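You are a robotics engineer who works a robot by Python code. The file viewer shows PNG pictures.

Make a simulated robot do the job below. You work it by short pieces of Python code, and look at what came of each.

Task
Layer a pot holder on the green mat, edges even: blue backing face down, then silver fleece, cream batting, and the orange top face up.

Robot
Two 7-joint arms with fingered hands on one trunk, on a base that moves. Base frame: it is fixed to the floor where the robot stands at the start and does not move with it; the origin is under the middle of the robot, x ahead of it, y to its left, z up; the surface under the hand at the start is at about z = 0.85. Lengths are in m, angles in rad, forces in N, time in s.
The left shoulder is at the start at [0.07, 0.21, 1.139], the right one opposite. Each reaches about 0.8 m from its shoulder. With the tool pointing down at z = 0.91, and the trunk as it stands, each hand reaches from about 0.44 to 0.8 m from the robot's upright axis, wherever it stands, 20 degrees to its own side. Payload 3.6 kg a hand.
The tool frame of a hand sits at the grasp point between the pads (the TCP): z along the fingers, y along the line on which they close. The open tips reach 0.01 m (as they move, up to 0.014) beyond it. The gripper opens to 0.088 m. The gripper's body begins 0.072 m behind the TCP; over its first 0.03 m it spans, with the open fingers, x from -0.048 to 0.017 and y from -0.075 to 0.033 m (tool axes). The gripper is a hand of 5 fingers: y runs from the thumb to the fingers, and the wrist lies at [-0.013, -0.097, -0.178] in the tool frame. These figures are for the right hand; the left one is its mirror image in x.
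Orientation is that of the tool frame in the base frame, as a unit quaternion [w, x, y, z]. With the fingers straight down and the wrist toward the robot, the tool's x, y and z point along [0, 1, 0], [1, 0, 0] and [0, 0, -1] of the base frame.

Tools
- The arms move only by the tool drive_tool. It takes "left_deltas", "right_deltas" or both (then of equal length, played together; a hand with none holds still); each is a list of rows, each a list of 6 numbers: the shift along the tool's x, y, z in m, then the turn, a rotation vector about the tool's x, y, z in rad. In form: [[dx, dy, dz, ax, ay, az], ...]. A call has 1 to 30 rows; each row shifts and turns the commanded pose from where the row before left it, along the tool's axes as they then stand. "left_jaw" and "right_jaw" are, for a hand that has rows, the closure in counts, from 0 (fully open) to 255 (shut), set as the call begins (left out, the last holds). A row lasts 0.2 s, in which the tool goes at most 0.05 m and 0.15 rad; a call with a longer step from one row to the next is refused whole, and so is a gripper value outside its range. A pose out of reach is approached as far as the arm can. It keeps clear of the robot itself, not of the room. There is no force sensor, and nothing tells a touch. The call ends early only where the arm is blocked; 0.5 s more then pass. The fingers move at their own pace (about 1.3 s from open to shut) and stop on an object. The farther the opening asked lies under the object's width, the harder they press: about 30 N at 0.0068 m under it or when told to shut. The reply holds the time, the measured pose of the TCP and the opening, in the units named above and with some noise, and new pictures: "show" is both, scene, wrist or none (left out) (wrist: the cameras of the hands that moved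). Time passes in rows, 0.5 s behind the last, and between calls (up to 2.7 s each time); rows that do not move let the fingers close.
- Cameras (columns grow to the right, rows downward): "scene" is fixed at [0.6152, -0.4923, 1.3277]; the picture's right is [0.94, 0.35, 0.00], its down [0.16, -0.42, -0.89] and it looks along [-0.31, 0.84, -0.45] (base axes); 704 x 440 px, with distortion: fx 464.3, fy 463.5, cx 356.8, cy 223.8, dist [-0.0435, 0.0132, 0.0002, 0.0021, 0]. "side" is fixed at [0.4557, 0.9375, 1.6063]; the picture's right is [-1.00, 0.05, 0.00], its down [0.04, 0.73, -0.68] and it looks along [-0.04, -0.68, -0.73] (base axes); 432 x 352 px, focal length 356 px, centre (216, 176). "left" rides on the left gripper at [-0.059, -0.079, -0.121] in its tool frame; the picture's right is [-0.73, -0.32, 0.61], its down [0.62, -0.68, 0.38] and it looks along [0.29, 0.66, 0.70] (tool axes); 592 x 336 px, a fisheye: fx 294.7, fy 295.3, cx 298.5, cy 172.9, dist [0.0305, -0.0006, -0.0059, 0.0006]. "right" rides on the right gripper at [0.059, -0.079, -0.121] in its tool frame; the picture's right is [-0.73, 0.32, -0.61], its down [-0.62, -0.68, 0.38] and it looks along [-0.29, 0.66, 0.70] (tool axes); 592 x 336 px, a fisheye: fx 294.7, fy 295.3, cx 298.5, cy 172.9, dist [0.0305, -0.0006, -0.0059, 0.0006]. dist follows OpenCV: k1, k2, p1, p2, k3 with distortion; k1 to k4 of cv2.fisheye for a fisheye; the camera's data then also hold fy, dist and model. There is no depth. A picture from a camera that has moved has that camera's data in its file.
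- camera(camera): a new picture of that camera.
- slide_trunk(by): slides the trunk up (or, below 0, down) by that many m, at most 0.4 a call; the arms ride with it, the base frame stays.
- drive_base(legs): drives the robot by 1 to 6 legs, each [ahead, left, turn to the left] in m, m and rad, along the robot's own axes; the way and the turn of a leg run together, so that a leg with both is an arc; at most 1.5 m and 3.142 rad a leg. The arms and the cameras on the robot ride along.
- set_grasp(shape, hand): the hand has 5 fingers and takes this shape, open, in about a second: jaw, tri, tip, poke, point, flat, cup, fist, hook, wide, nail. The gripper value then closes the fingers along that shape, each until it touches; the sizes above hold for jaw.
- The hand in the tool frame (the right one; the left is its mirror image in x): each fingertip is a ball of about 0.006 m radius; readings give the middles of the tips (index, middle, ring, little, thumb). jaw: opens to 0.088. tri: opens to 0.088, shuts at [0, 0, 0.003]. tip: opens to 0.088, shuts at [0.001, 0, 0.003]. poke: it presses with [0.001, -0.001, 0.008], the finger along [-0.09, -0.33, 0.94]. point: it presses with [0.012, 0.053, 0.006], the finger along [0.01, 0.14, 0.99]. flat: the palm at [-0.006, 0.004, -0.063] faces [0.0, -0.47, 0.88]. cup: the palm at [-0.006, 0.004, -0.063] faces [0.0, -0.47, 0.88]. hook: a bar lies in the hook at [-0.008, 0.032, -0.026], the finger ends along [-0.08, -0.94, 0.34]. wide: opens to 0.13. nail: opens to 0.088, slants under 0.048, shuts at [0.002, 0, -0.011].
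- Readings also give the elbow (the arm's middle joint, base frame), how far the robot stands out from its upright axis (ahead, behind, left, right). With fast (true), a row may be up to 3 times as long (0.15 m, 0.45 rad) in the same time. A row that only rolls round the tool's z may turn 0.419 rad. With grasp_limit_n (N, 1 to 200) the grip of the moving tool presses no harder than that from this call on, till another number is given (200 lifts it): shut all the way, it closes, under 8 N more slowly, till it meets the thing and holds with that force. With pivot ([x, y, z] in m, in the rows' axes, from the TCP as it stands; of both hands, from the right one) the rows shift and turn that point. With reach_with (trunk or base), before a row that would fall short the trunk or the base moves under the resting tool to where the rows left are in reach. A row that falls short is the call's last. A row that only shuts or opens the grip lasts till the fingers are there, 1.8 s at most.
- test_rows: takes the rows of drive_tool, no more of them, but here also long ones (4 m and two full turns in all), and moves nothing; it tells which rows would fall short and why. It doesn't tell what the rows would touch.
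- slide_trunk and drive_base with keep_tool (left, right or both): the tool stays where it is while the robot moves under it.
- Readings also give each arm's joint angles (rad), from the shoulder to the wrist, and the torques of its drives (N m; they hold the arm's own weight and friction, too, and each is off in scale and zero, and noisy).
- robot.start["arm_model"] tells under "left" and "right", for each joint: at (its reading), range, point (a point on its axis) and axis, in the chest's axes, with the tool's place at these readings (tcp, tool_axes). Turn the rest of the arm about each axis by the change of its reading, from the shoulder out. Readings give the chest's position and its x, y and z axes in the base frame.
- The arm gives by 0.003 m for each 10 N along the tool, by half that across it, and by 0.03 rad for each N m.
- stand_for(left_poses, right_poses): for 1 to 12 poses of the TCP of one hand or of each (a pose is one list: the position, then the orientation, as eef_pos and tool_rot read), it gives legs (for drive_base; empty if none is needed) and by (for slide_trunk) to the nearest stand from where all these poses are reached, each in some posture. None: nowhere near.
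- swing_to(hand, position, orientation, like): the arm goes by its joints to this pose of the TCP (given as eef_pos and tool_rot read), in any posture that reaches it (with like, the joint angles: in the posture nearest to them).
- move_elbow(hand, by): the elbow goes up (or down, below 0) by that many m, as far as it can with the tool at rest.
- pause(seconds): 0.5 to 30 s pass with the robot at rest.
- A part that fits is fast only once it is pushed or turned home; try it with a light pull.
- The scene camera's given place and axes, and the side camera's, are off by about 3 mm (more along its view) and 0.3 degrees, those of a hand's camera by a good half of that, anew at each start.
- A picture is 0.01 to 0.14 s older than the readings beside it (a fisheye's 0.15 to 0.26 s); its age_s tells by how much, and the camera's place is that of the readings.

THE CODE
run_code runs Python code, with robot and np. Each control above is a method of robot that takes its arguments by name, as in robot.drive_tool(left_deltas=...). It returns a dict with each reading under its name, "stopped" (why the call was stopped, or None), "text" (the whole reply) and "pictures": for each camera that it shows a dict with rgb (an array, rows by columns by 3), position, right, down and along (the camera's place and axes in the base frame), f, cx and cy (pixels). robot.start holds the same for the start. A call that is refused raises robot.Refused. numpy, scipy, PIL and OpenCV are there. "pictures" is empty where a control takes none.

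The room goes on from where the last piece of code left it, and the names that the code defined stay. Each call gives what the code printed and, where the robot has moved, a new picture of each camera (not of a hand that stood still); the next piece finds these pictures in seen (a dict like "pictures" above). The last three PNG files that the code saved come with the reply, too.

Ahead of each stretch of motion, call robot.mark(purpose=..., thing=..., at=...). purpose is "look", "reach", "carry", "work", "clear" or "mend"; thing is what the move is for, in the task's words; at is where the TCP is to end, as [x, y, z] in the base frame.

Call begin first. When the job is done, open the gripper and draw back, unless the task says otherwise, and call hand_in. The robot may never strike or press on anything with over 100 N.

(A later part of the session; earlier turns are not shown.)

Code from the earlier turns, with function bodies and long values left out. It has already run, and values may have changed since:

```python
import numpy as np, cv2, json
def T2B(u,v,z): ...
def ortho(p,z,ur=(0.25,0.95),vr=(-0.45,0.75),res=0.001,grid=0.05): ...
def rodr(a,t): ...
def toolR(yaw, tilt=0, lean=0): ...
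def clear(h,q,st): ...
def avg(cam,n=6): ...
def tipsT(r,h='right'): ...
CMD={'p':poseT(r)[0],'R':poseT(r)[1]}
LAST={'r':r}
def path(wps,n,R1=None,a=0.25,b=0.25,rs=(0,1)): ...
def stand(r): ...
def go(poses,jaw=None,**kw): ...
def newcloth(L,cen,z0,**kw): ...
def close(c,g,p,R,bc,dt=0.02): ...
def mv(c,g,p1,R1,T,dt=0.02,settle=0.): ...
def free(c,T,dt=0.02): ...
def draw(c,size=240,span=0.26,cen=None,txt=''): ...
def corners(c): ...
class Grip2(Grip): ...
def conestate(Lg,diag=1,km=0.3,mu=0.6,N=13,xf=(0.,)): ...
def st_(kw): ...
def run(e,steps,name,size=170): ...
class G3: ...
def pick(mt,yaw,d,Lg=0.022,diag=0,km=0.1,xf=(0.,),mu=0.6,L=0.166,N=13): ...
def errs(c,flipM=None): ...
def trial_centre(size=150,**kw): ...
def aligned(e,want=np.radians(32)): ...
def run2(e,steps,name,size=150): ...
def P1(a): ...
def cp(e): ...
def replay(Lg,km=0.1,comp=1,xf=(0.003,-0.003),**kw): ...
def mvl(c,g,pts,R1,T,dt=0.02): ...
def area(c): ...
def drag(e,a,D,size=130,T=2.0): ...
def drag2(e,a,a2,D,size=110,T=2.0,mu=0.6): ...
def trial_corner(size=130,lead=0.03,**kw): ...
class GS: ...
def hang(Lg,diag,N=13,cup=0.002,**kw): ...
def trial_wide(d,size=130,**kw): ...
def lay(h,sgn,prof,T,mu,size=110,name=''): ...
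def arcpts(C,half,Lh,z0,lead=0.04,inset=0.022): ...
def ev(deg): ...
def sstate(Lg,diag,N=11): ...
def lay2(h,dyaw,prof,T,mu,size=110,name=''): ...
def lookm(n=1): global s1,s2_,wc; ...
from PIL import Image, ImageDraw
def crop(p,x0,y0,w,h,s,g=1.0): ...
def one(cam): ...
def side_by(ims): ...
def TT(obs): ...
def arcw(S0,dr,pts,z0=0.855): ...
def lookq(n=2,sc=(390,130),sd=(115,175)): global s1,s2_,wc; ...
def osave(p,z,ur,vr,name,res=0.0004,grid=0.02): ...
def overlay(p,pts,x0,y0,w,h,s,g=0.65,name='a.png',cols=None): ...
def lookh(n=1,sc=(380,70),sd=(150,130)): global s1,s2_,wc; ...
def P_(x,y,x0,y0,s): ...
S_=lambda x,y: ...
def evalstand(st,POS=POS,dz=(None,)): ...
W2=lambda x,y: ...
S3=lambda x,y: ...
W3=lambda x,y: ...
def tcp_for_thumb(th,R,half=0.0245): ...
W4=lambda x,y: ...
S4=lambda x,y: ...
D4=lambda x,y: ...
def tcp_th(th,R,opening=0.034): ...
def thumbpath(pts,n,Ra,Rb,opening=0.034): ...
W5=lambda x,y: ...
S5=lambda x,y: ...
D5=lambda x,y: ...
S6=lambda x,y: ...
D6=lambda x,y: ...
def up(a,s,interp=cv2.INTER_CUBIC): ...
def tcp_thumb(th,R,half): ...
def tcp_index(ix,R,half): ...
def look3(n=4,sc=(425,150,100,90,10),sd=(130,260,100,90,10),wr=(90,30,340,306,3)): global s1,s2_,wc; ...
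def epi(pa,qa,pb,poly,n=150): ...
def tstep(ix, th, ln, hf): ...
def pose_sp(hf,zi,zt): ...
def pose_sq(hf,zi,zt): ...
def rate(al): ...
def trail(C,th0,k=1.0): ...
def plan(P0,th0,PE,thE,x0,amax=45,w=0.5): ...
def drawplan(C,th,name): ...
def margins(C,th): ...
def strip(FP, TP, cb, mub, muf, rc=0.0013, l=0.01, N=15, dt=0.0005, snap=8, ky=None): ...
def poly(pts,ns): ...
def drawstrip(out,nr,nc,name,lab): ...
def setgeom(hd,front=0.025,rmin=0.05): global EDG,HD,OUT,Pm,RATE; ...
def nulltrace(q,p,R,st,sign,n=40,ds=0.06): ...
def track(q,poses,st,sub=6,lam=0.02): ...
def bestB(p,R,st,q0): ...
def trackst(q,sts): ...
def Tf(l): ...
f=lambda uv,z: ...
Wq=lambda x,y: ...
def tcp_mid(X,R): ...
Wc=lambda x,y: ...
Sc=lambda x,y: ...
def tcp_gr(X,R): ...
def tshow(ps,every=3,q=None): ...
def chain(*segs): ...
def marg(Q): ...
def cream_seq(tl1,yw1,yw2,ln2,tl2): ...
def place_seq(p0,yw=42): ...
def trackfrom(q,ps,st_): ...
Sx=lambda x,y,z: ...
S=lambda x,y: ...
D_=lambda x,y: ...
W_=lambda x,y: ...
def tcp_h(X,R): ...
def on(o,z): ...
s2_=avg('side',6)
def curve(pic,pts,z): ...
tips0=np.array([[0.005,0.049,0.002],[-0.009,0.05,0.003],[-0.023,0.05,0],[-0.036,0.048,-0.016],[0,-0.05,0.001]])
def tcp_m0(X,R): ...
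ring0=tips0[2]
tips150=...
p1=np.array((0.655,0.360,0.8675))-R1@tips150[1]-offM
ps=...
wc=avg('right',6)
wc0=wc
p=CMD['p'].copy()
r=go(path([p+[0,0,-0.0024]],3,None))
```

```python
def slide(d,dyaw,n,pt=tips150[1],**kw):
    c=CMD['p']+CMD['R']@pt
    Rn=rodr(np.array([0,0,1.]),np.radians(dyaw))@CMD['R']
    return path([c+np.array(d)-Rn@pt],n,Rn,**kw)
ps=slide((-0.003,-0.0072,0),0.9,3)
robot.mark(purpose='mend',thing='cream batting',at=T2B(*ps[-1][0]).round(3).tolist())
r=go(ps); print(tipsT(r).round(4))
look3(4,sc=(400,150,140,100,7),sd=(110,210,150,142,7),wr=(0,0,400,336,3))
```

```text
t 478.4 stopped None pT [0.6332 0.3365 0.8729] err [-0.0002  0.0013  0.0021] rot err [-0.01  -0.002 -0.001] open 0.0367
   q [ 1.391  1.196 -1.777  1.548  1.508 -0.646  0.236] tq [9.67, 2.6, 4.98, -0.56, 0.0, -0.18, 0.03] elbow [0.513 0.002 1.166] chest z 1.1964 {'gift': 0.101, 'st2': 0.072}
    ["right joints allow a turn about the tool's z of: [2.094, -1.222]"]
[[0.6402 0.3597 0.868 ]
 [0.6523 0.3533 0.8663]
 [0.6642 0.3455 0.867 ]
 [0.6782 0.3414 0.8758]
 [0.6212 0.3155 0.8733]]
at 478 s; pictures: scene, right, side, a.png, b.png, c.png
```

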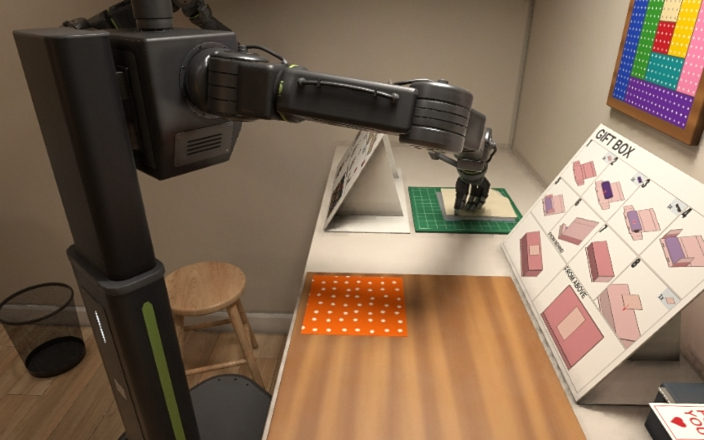

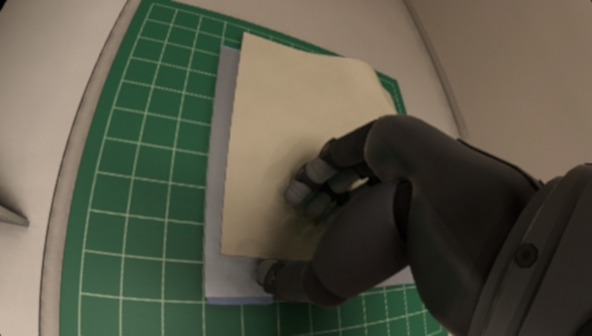

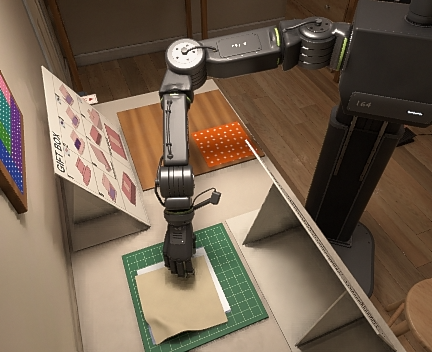

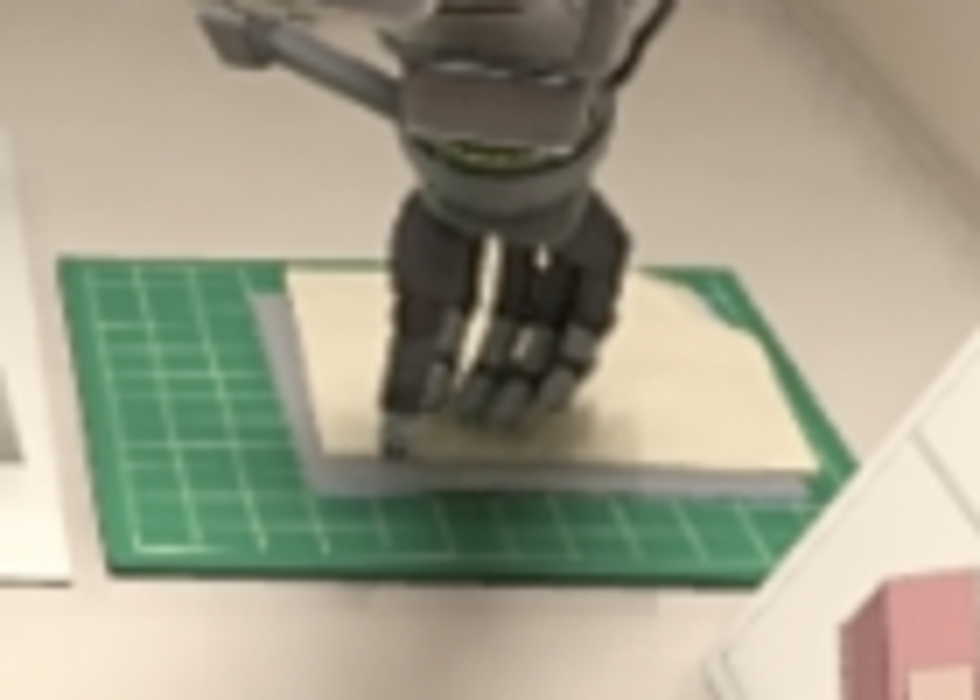

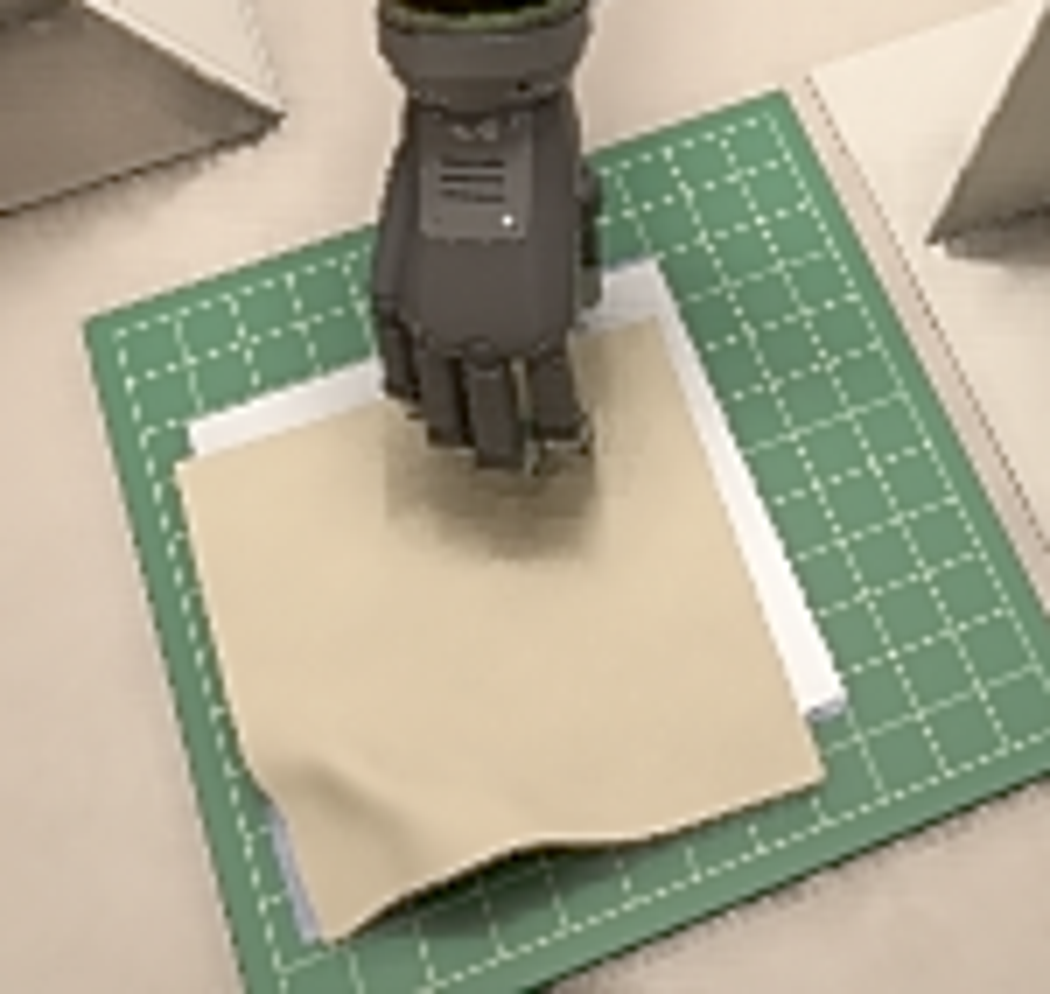

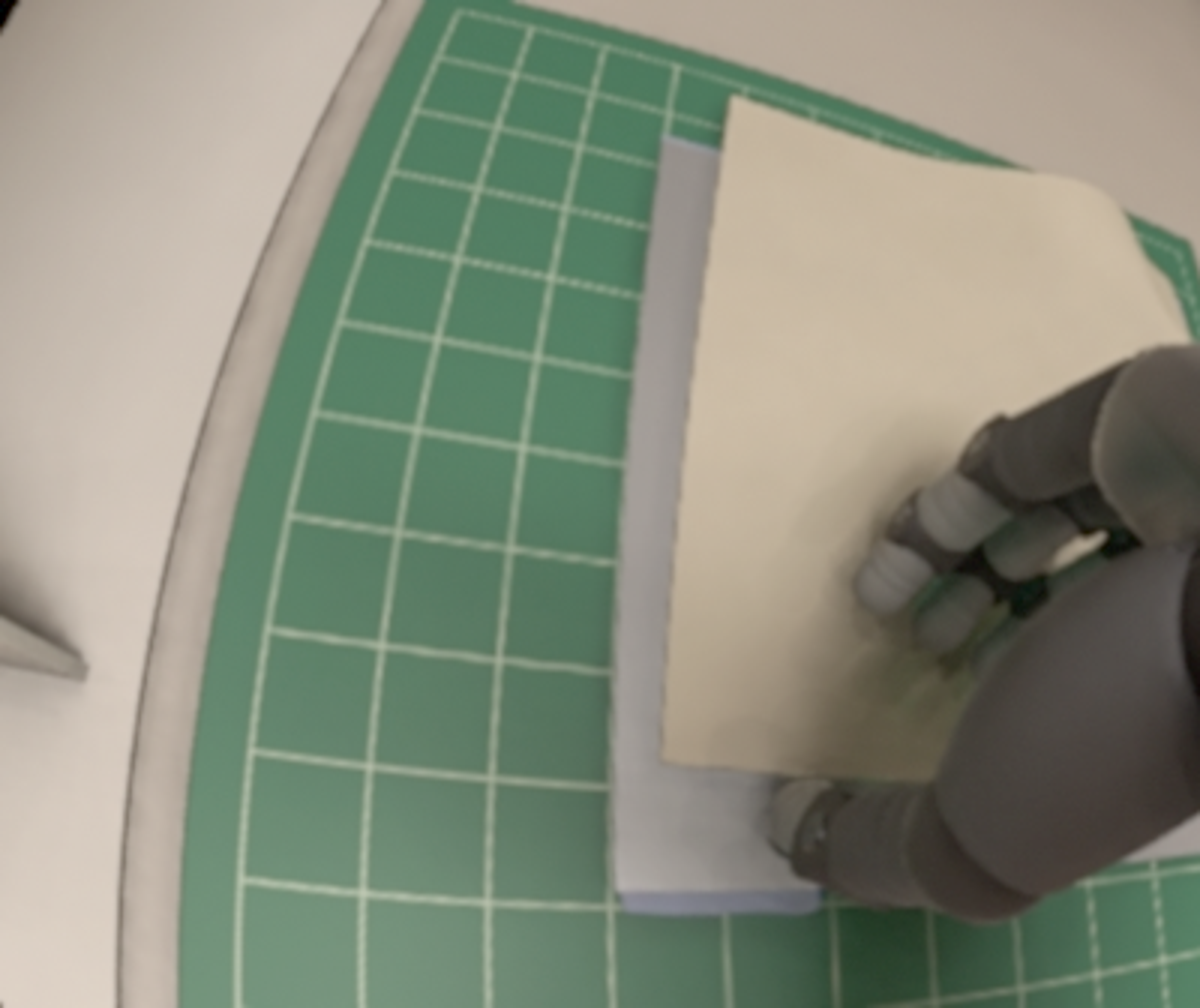

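```python
wc=avg('right',6); wc1=wc
def grid_fix(pic):
    pass
print('cream A',on(W_(732,95),0.859),on(D_(825,778),0.859),'D',on(W_(663,762),0.861),on(D_(654,318),0.861),'C',on(D_(174,466),0.861),'B',on(D_(335,940),0.858))
print('silver A',on(W_(668,141),0.858),'D',on(W_(615,889),0.858),'blue D',on(W_(624,912),0.856),'blue A',on(W_(668,134),0.856))
a=ortho(wc0,0.857,(0.575,0.655),(0.28,0.36),0.00015,0.01); b=ortho(wc1,0.857,(0.575,0.655),(0.28,0.36),0.00015,0.01)
a=np.array(a);b=np.array(b);Image.fromarray(np.hstack([a,b])).save('a.png')
a=ortho(wc0,0.857,(0.575,0.655),(0.435,0.515),0.00015,0.01); b=ortho(wc1,0.857,(0.575,0.655),(0.435,0.515),0.00015,0.01)
a=np.array(a);b=np.array(b);Image.fromarray(np.hstack([a,b])).save('b.png')
```

```text
cream A [0.6071 0.4901 0.859 ] [0.6057 0.4894 0.859 ] D [0.6    0.3231 0.861 ] [0.5994 0.3269 0.861 ] C [0.7623 0.3199 0.861 ] B [0.753  0.4792 0.858 ]
silver A [0.5923 0.4666 0.858 ] D [0.5926 0.302  0.858 ] blue D [0.5945 0.2982 0.856 ] blue A [0.5924 0.4714 0.856 ]
at 478 s; pictures: a.png, b.png
```

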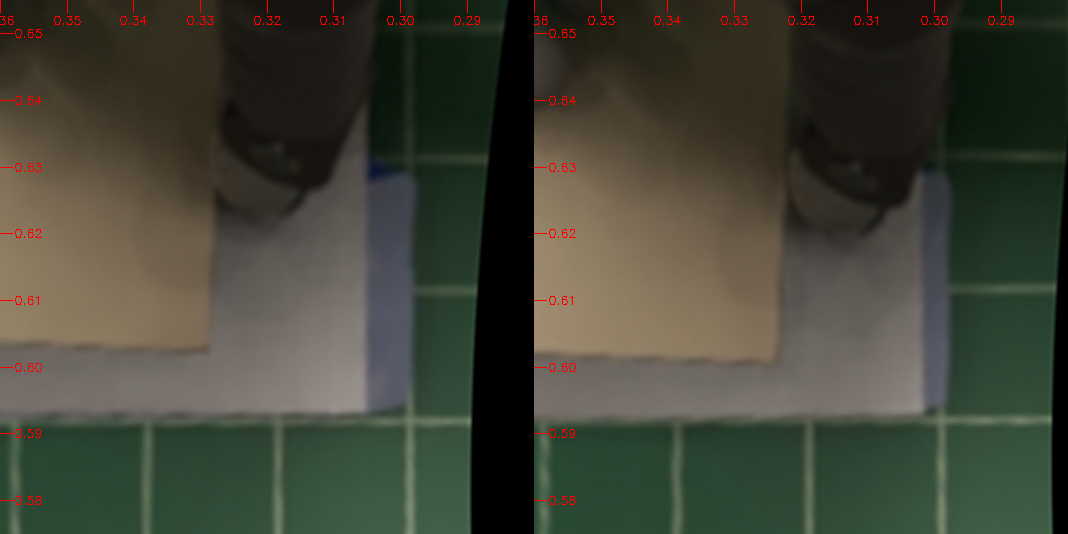

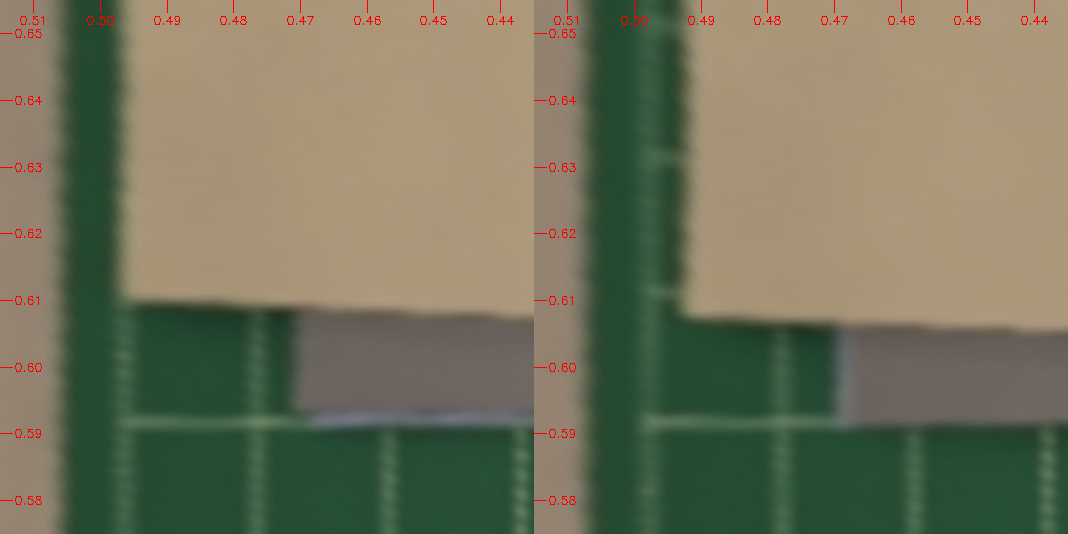

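```python
p=CMD['p'].copy(); R=CMD['R']
ps=[(p+[0,0,0.001],R)]*2
sv=dict(CMD); CMD['p']=p+[0,0,0.001]
ps+=slide((-0.0065,-0.0135,0),2.0,1)
CMD.update(sv)
robot.mark(purpose='mend',thing='cream batting',at=T2B(*ps[-1][0]).round(3).tolist())
r=go(ps); print(tipsT(r).round(4))
look3(4,sc=(400,150,140,100,7),sd=(110,210,150,142,7),wr=(0,0,400,336,3))
```

```text
t 479.6 stopped None pT [0.6262 0.3224 0.8726] err [-0.0013  0.0014  0.0008] rot err [-0.006 -0.001 -0.002] open 0.0358
   q [ 1.384  1.239 -1.772  1.588  1.534 -0.651  0.175] tq [10.94, 2.14, 5.66, -0.31, 0.01, -0.05, 0.07] elbow [ 0.507 -0.009  1.165] chest z 1.1964 {'gift': 0.095, 'st2': 0.074}
    ["right joints allow a turn about the tool's z of: [2.094, -1.222]"]
[[0.6323 0.3458 0.8676]
 [0.6449 0.339  0.8664]
 [0.6568 0.3325 0.8665]
 [0.671  0.329  0.8753]
 [0.615  0.301  0.8731]]
at 480 s; pictures: scene, right, side, a.png, b.png, c.png
```

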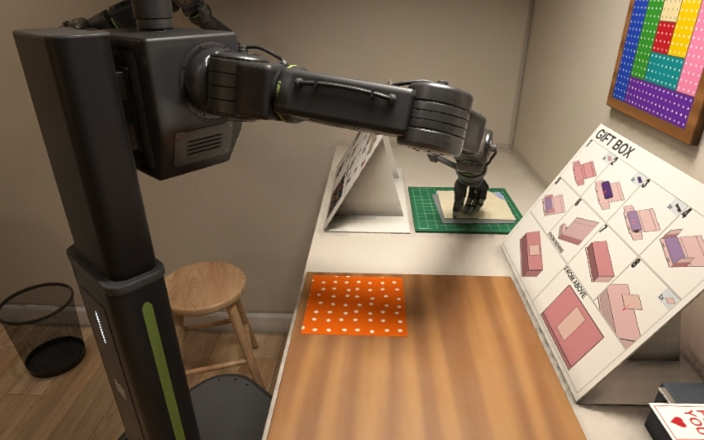

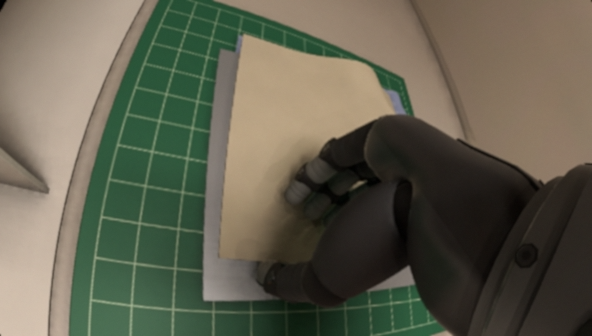

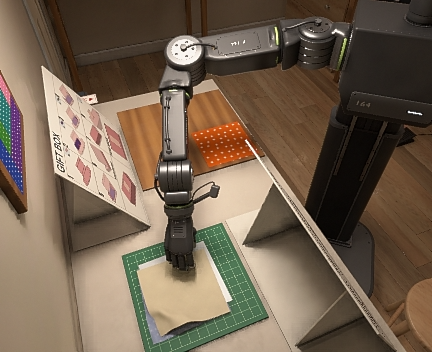

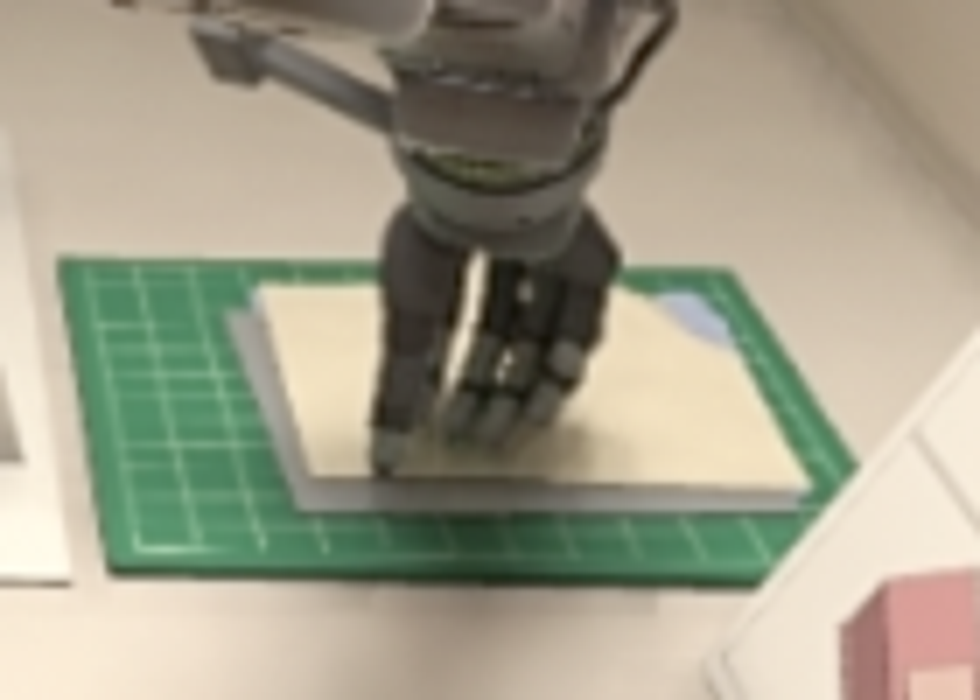

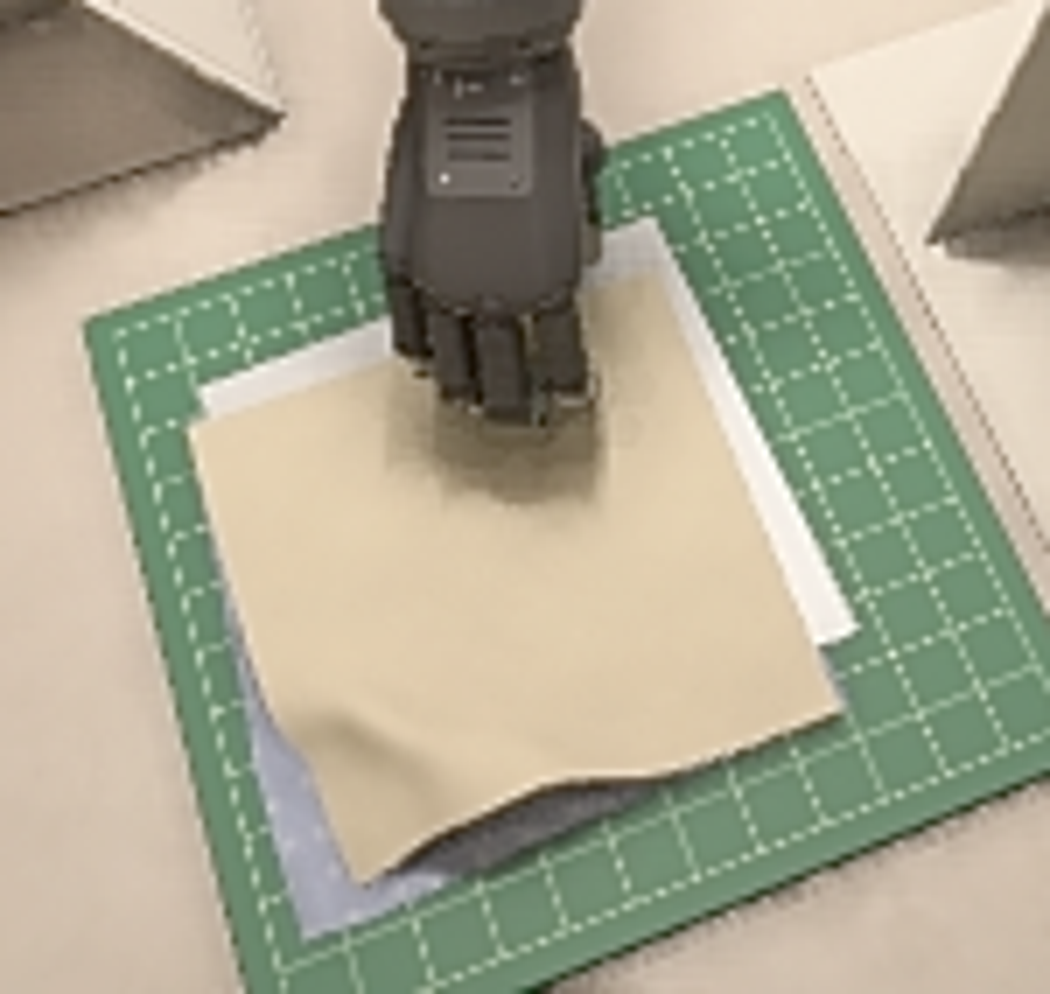

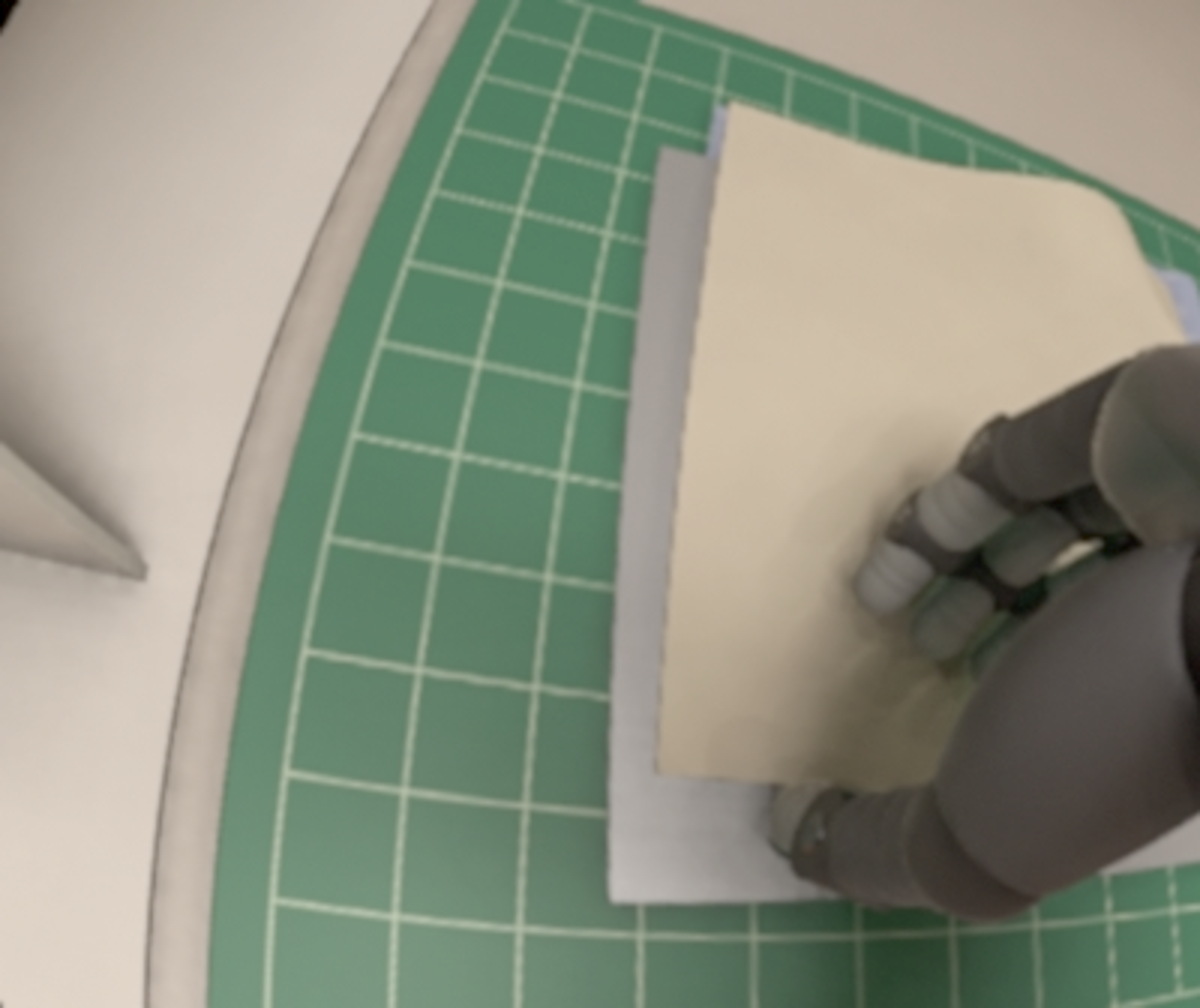

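```python
wc=avg('right',6); wc2=wc
print('cream A',on(W_(730,100),0.860),on(D_(841,711),0.860),'D',on(W_(657,773),0.861),on(D_(654,272),0.861),'C',on(D_(188,428),0.861),'B',on(D_(365,884),0.858))
print('silver A',on(W_(659,147),0.857),on(D_(860,627),0.857),'D',on(W_(610,903),0.857),on(D_(651,218),0.857),'C',on(D_(194,388),0.857))
print('blue A',on(W_(718,107),0.856),'B',on(D_(305,940),0.856))
osave(s2_,0.858,(0.56,0.79),(0.27,0.50),'a.png',0.00025,0.02)
```

```text
cream A [0.5945 0.4723 0.86  ] [0.5935 0.4731 0.86  ] D [0.5933 0.3055 0.861 ] [0.5931 0.3102 0.861 ] C [0.755  0.3084 0.861 ] B [0.7408 0.4675 0.858 ]
silver A [0.5793 0.45   0.857 ] [0.5771 0.45   0.857 ] D [0.587  0.2835 0.857 ] [0.5858 0.2871 0.857 ] C [0.7499 0.2924 0.857 ]
blue A [0.5925 0.473  0.856 ] B [0.761  0.4753 0.856 ]
at 480 s; pictures: a.png
```

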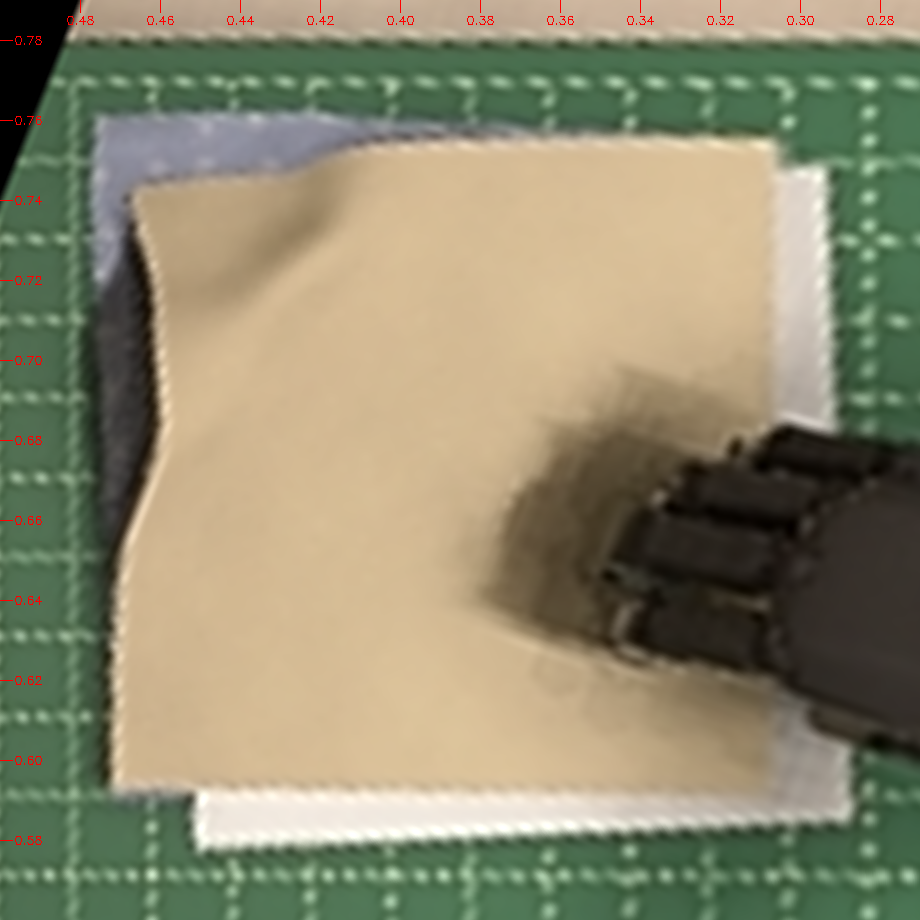

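```python
s2_=avg('side',6); s1=avg('scene',6)
crop(wc,225,20,190,110,7,0.6).save('a.png'); crop(s2_,130,262,110,88,11,0.7).save('b.png'); crop(s1,425,178,100,52,12,0.75).save('c.png')
```

```text
at 480 s; pictures: a.png, b.png, c.png
```

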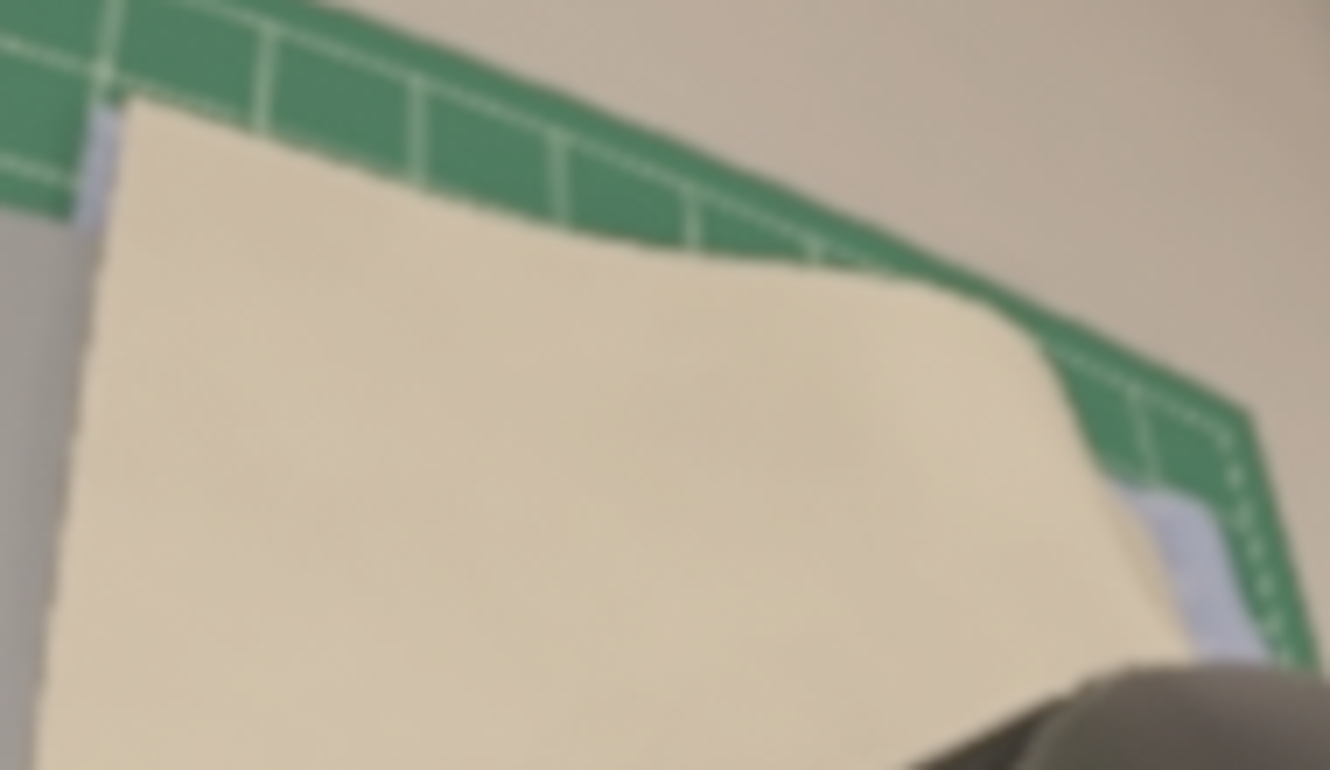

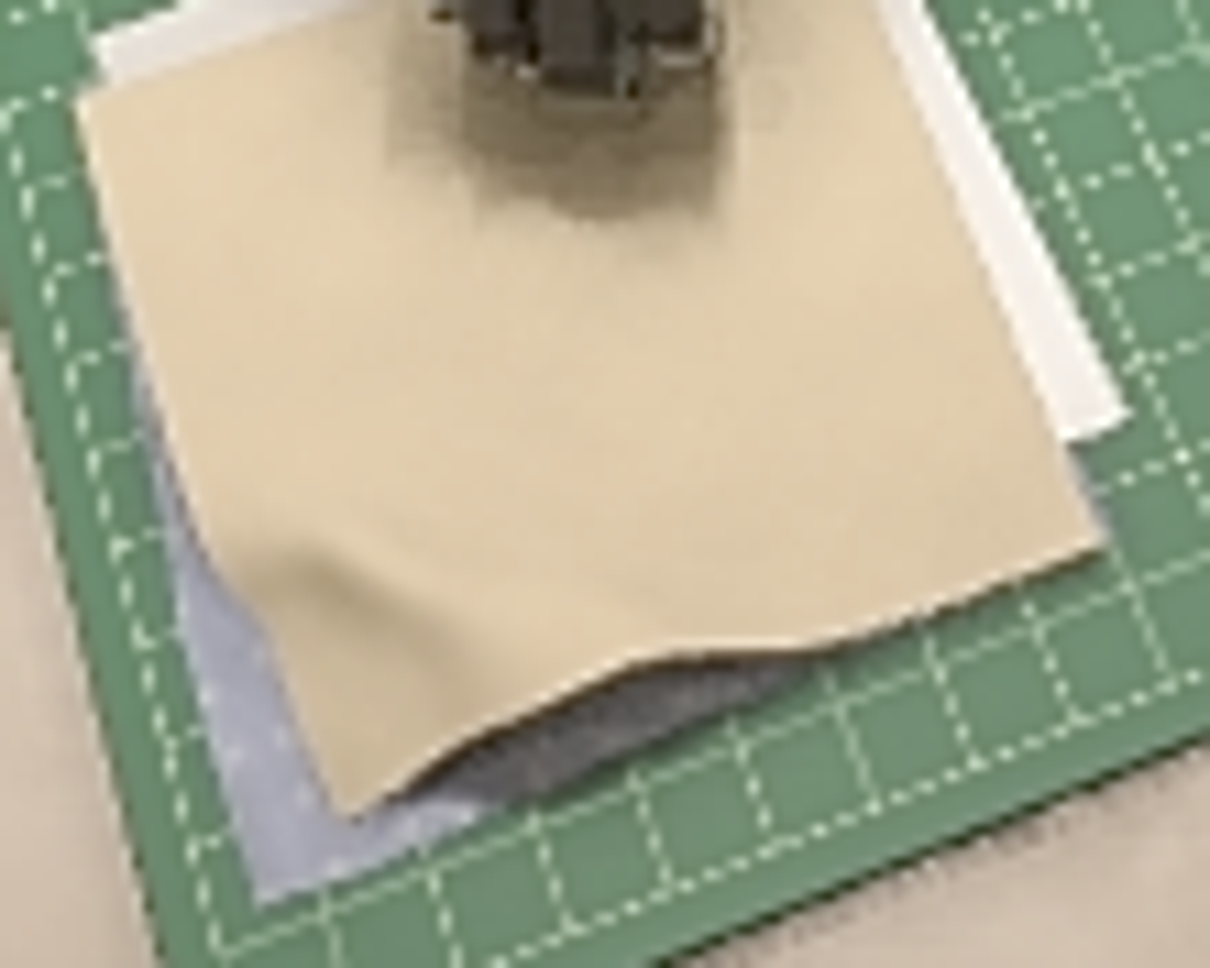

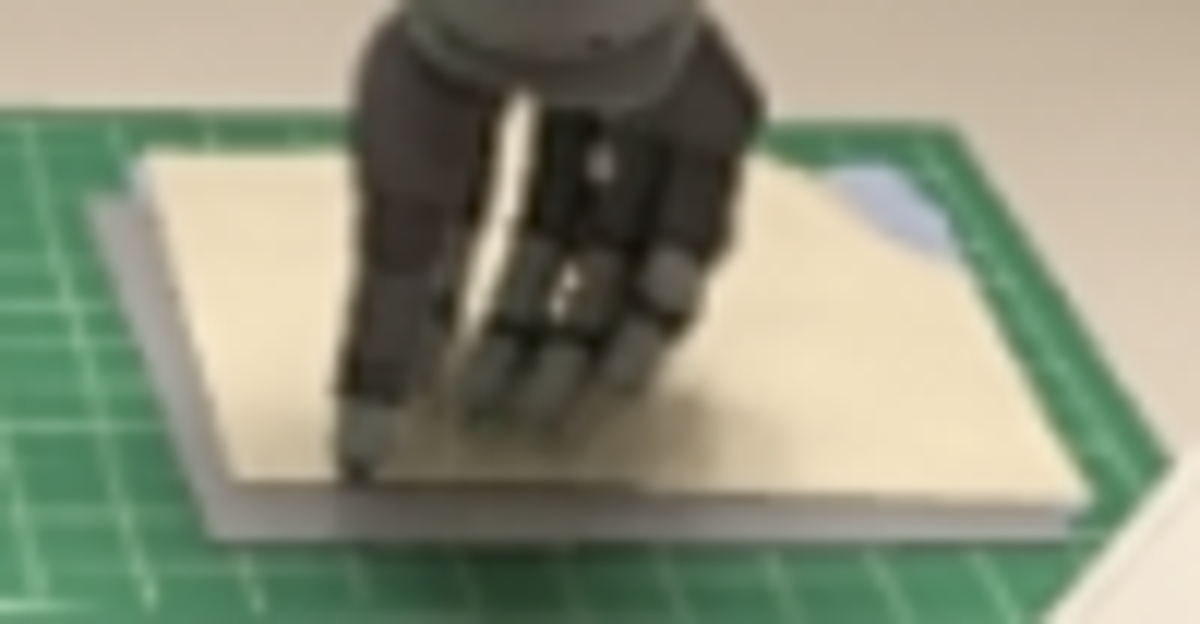

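```python
we=[(133,93),(260,133),(420,188),(560,230),(690,254),(820,267),(920,280),(990,307),(1040,345),(1080,420)]
se=[(1103,543),(1000,580),(920,612),(830,645),(750,650),(670,655),(600,678),(530,710),(460,745),(400,790),(350,822)]
sp=[P_(x,y,130,262,11) for x,y in se]
for x,y in we:
    o=(wc,P_(x,y,225,20,7)); best=None
    for z in np.arange(0.852,0.89,0.0005):
        X=on(o,z); c=curve(s2_,sp,z); i=np.argsort(c[:,0]); v=np.interp(X[0],c[i,0],c[i,1])
        d=abs(v-0.001-X[1])
        if best is None or d<best[0]: best=(d,X)
    print(best[1].round(4))
```

```text
[0.5949 0.472  0.8605]
[0.6101 0.4718 0.861 ]
[0.63   0.4714 0.8615]
[0.6477 0.4713 0.863 ]
[0.6622 0.4692 0.8685]
[0.676  0.4675 0.8755]
[0.6882 0.4679 0.8795]
[0.6988 0.4683 0.88  ]
[0.708  0.4676 0.8785]
[0.721  0.4666 0.871 ]
at 480 s; pictures: none, as the robot has not moved
```

```python
r=LAST['r']; q0=r['right_joint angles']; st=stand(r)
offM=np.array([-0.001,0.0016,0.001])
p=CMD['p'].copy()
for yaw in (58,66,74,82):
  for tilt,lean in ((-0.08,0.19),(-0.04,0.19)):
        R1=toolR(np.radians(yaw),tilt,lean)
        p1=np.array((0.632,0.484,0.8635))-R1@ring0-offM
        ps=path([p+[0,0.002,0.015],(p+p1)/2+[0,0,0.03],p1+[0,-0.004,0.02],p1],16,R1,rs=(0.1,0.8))
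        Q=track(q0,ps,st); c=[clear('right',q,st) for q in Q[2::2]]+[clear('right',Q[-1],st)]
        print(yaw,tilt,lean,Q[-1].round(2),'g%.3f s%.3f'%(min(x['gift'] for x in c),min(x['st2'] for x in c)),(p1+offM+tips0@R1.T)[[2,3,4]].round(3).tolist())
```

```text
58 -0.08 0.19 [ 1.38  0.91 -1.76  1.45  1.34 -0.64  0.6 ] g0.102 s0.036 [[0.632, 0.484, 0.864], [0.645, 0.475, 0.877], [0.56, 0.412, 0.875]]
58 -0.04 0.19 [ 1.37  0.93 -1.76  1.48  1.27 -0.6   0.65] g0.102 s0.035 [[0.632, 0.484, 0.864], [0.645, 0.474, 0.877], [0.56, 0.411, 0.871]]
66 -0.08 0.19 [ 1.37  0.92 -1.74  1.39  1.54 -0.63  0.27] g0.102 s0.047 [[0.632, 0.484, 0.864], [0.646, 0.477, 0.877], [0.571, 0.402, 0.875]]
66 -0.04 0.19 [ 1.36  0.93 -1.74  1.42  1.51 -0.58  0.29] g0.102 s0.047 [[0.632, 0.484, 0.864], [0.646, 0.476, 0.877], [0.571, 0.402, 0.871]]
74 -0.08 0.19 [ 1.35  0.91 -1.69  1.32  1.73 -0.68 -0.05] g0.101 s0.056 [[0.632, 0.484, 0.864], [0.647, 0.479, 0.877], [0.583, 0.395, 0.875]]
74 -0.04 0.19 [ 1.33  0.93 -1.69  1.34  1.73 -0.62 -0.06] g0.101 s0.058 [[0.632, 0.484, 0.864], [0.647, 0.478, 0.877], [0.583, 0.394, 0.871]]
82 -0.08 0.19 [ 1.32  0.89 -1.64  1.22  1.89 -0.76 -0.34] g0.101 s0.059 [[0.632, 0.484, 0.864], [0.648, 0.481, 0.877], [0.596, 0.389, 0.875]]
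82 -0.04 0.19 [ 1.3   0.91 -1.63  1.24  1.9  -0.71 -0.37] g0.101 s0.064 [[0.632, 0.484, 0.864], [0.647, 0.48, 0.877], [0.596, 0.388, 0.871]]
at 480 s; pictures: none, as the robot has not moved
```

```python
R1=toolR(np.radians(80),-0.07,0.19)
p1=np.array((0.641,0.4845,0.8640))-R1@ring0-offM
ps=path([p+[0,0.0,0.012],(p+p1)/2+[0,0,0.03],p1+[0,-0.003,0.022],p1],17,R1,a=0.2,b=0.3,rs=(0.1,0.8))
for i,(a,b) in enumerate(ps): print(i,a.round(3),(a+b@tips0[2]).round(3))
Q=tshow(ps,4)
robot.mark(purpose='mend',thing='cream batting',at=T2B(*p1).round(3).tolist())
r=go(ps[:3]); r=go(ps[3:],jaw=0)
print(tipsT(r).round(4))
look3(4,sc=(400,150,140,100,7),sd=(110,210,150,142,7),wr=(0,0,400,336,3))
```

```text
0 [0.628 0.321 0.874] [0.67  0.355 0.865]
1 [0.628 0.321 0.879] [0.67  0.355 0.87 ]
2 [0.627 0.323 0.888] [0.67  0.356 0.879]
3 [0.626 0.333 0.893] [0.667 0.368 0.885]
4 [0.624 0.345 0.897] [0.665 0.381 0.888]
5 [0.623 0.356 0.899] [0.662 0.394 0.891]
6 [0.621 0.368 0.901] [0.659 0.408 0.892]
7 [0.619 0.38  0.901] [0.656 0.421 0.893]
8 [0.617 0.393 0.901] [0.652 0.434 0.893]
9 [0.616 0.405 0.9  ] [0.649 0.447 0.892]
10 [0.614 0.417 0.899] [0.646 0.46  0.891]
11 [0.612 0.428 0.896] [0.643 0.473 0.888]
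12 [0.611 0.436 0.89 ] [0.642 0.481 0.882]
13 [0.611 0.437 0.882] [0.642 0.482 0.874]
14 [0.611 0.438 0.876] [0.642 0.483 0.868]
15 [0.611 0.438 0.872] [0.642 0.483 0.864]
16 [0.611 0.438 0.871] [0.642 0.483 0.863]
[0.626 0.333 0.893] [ 1.42  1.23 -1.75  1.59  1.58 -0.7   0.13] m0.71 g0.110 s0.075
[0.619 0.38  0.901] [ 1.41  1.1  -1.7   1.46  1.73 -0.74 -0.06] m0.68 g0.135 s0.072
[0.612 0.428 0.896] [ 1.36  0.94 -1.64  1.28  1.87 -0.78 -0.28] m0.64 g0.144 s0.070
[0.611 0.438 0.872] [ 1.32  0.88 -1.64  1.21  1.88 -0.74 -0.32] m0.67 g0.140 s0.061
[0.611 0.438 0.871] [ 1.32  0.88 -1.64  1.2   1.88 -0.74 -0.32] m0.67 g0.139 s0.061
t 480.8 stopped None pT [0.6268 0.3237 0.8873] err [-0.0005  0.001  -0.0003] rot err [-0.002  0.001  0.   ] open 0.0358
   q [ 1.408  1.253 -1.754  1.613  1.532 -0.695  0.187] tq [12.56, 0.98, 7.68, -0.35, 0.08, 0.25, 0.05] elbow [ 0.508 -0.015  1.171] chest z 1.1964 {'gift': 0.102, 'st2': 0.075}
    ["right joints allow a turn about the tool's z of: [2.094, -1.222]"]
t 483.9 stopped None pT [0.6093 0.4402 0.8723] err [-0.0019  0.0022  0.0015] rot err [0. 0. 0.] open 0.0872
   q [ 1.328  0.885 -1.648  1.21   1.887 -0.747 -0.312] tq [15.82, 1.18, 6.74, -0.4, 0.19, 0.29, 0.06] elbow [0.518 0.095 1.142] chest z 1.1946 {'gift': 0.14, 'st2': 0.06}
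    ["right joints allow a turn about the tool's z of: [2.094, -0.698]"]
[[0.6119 0.4871 0.8666]
 [0.6269 0.4866 0.8632]
 [0.6409 0.4856 0.8645]
 [0.6563 0.4813 0.8786]
 [0.5998 0.3901 0.8748]]
at 484 s; pictures: scene, right, side, a.png, b.png, c.png
```

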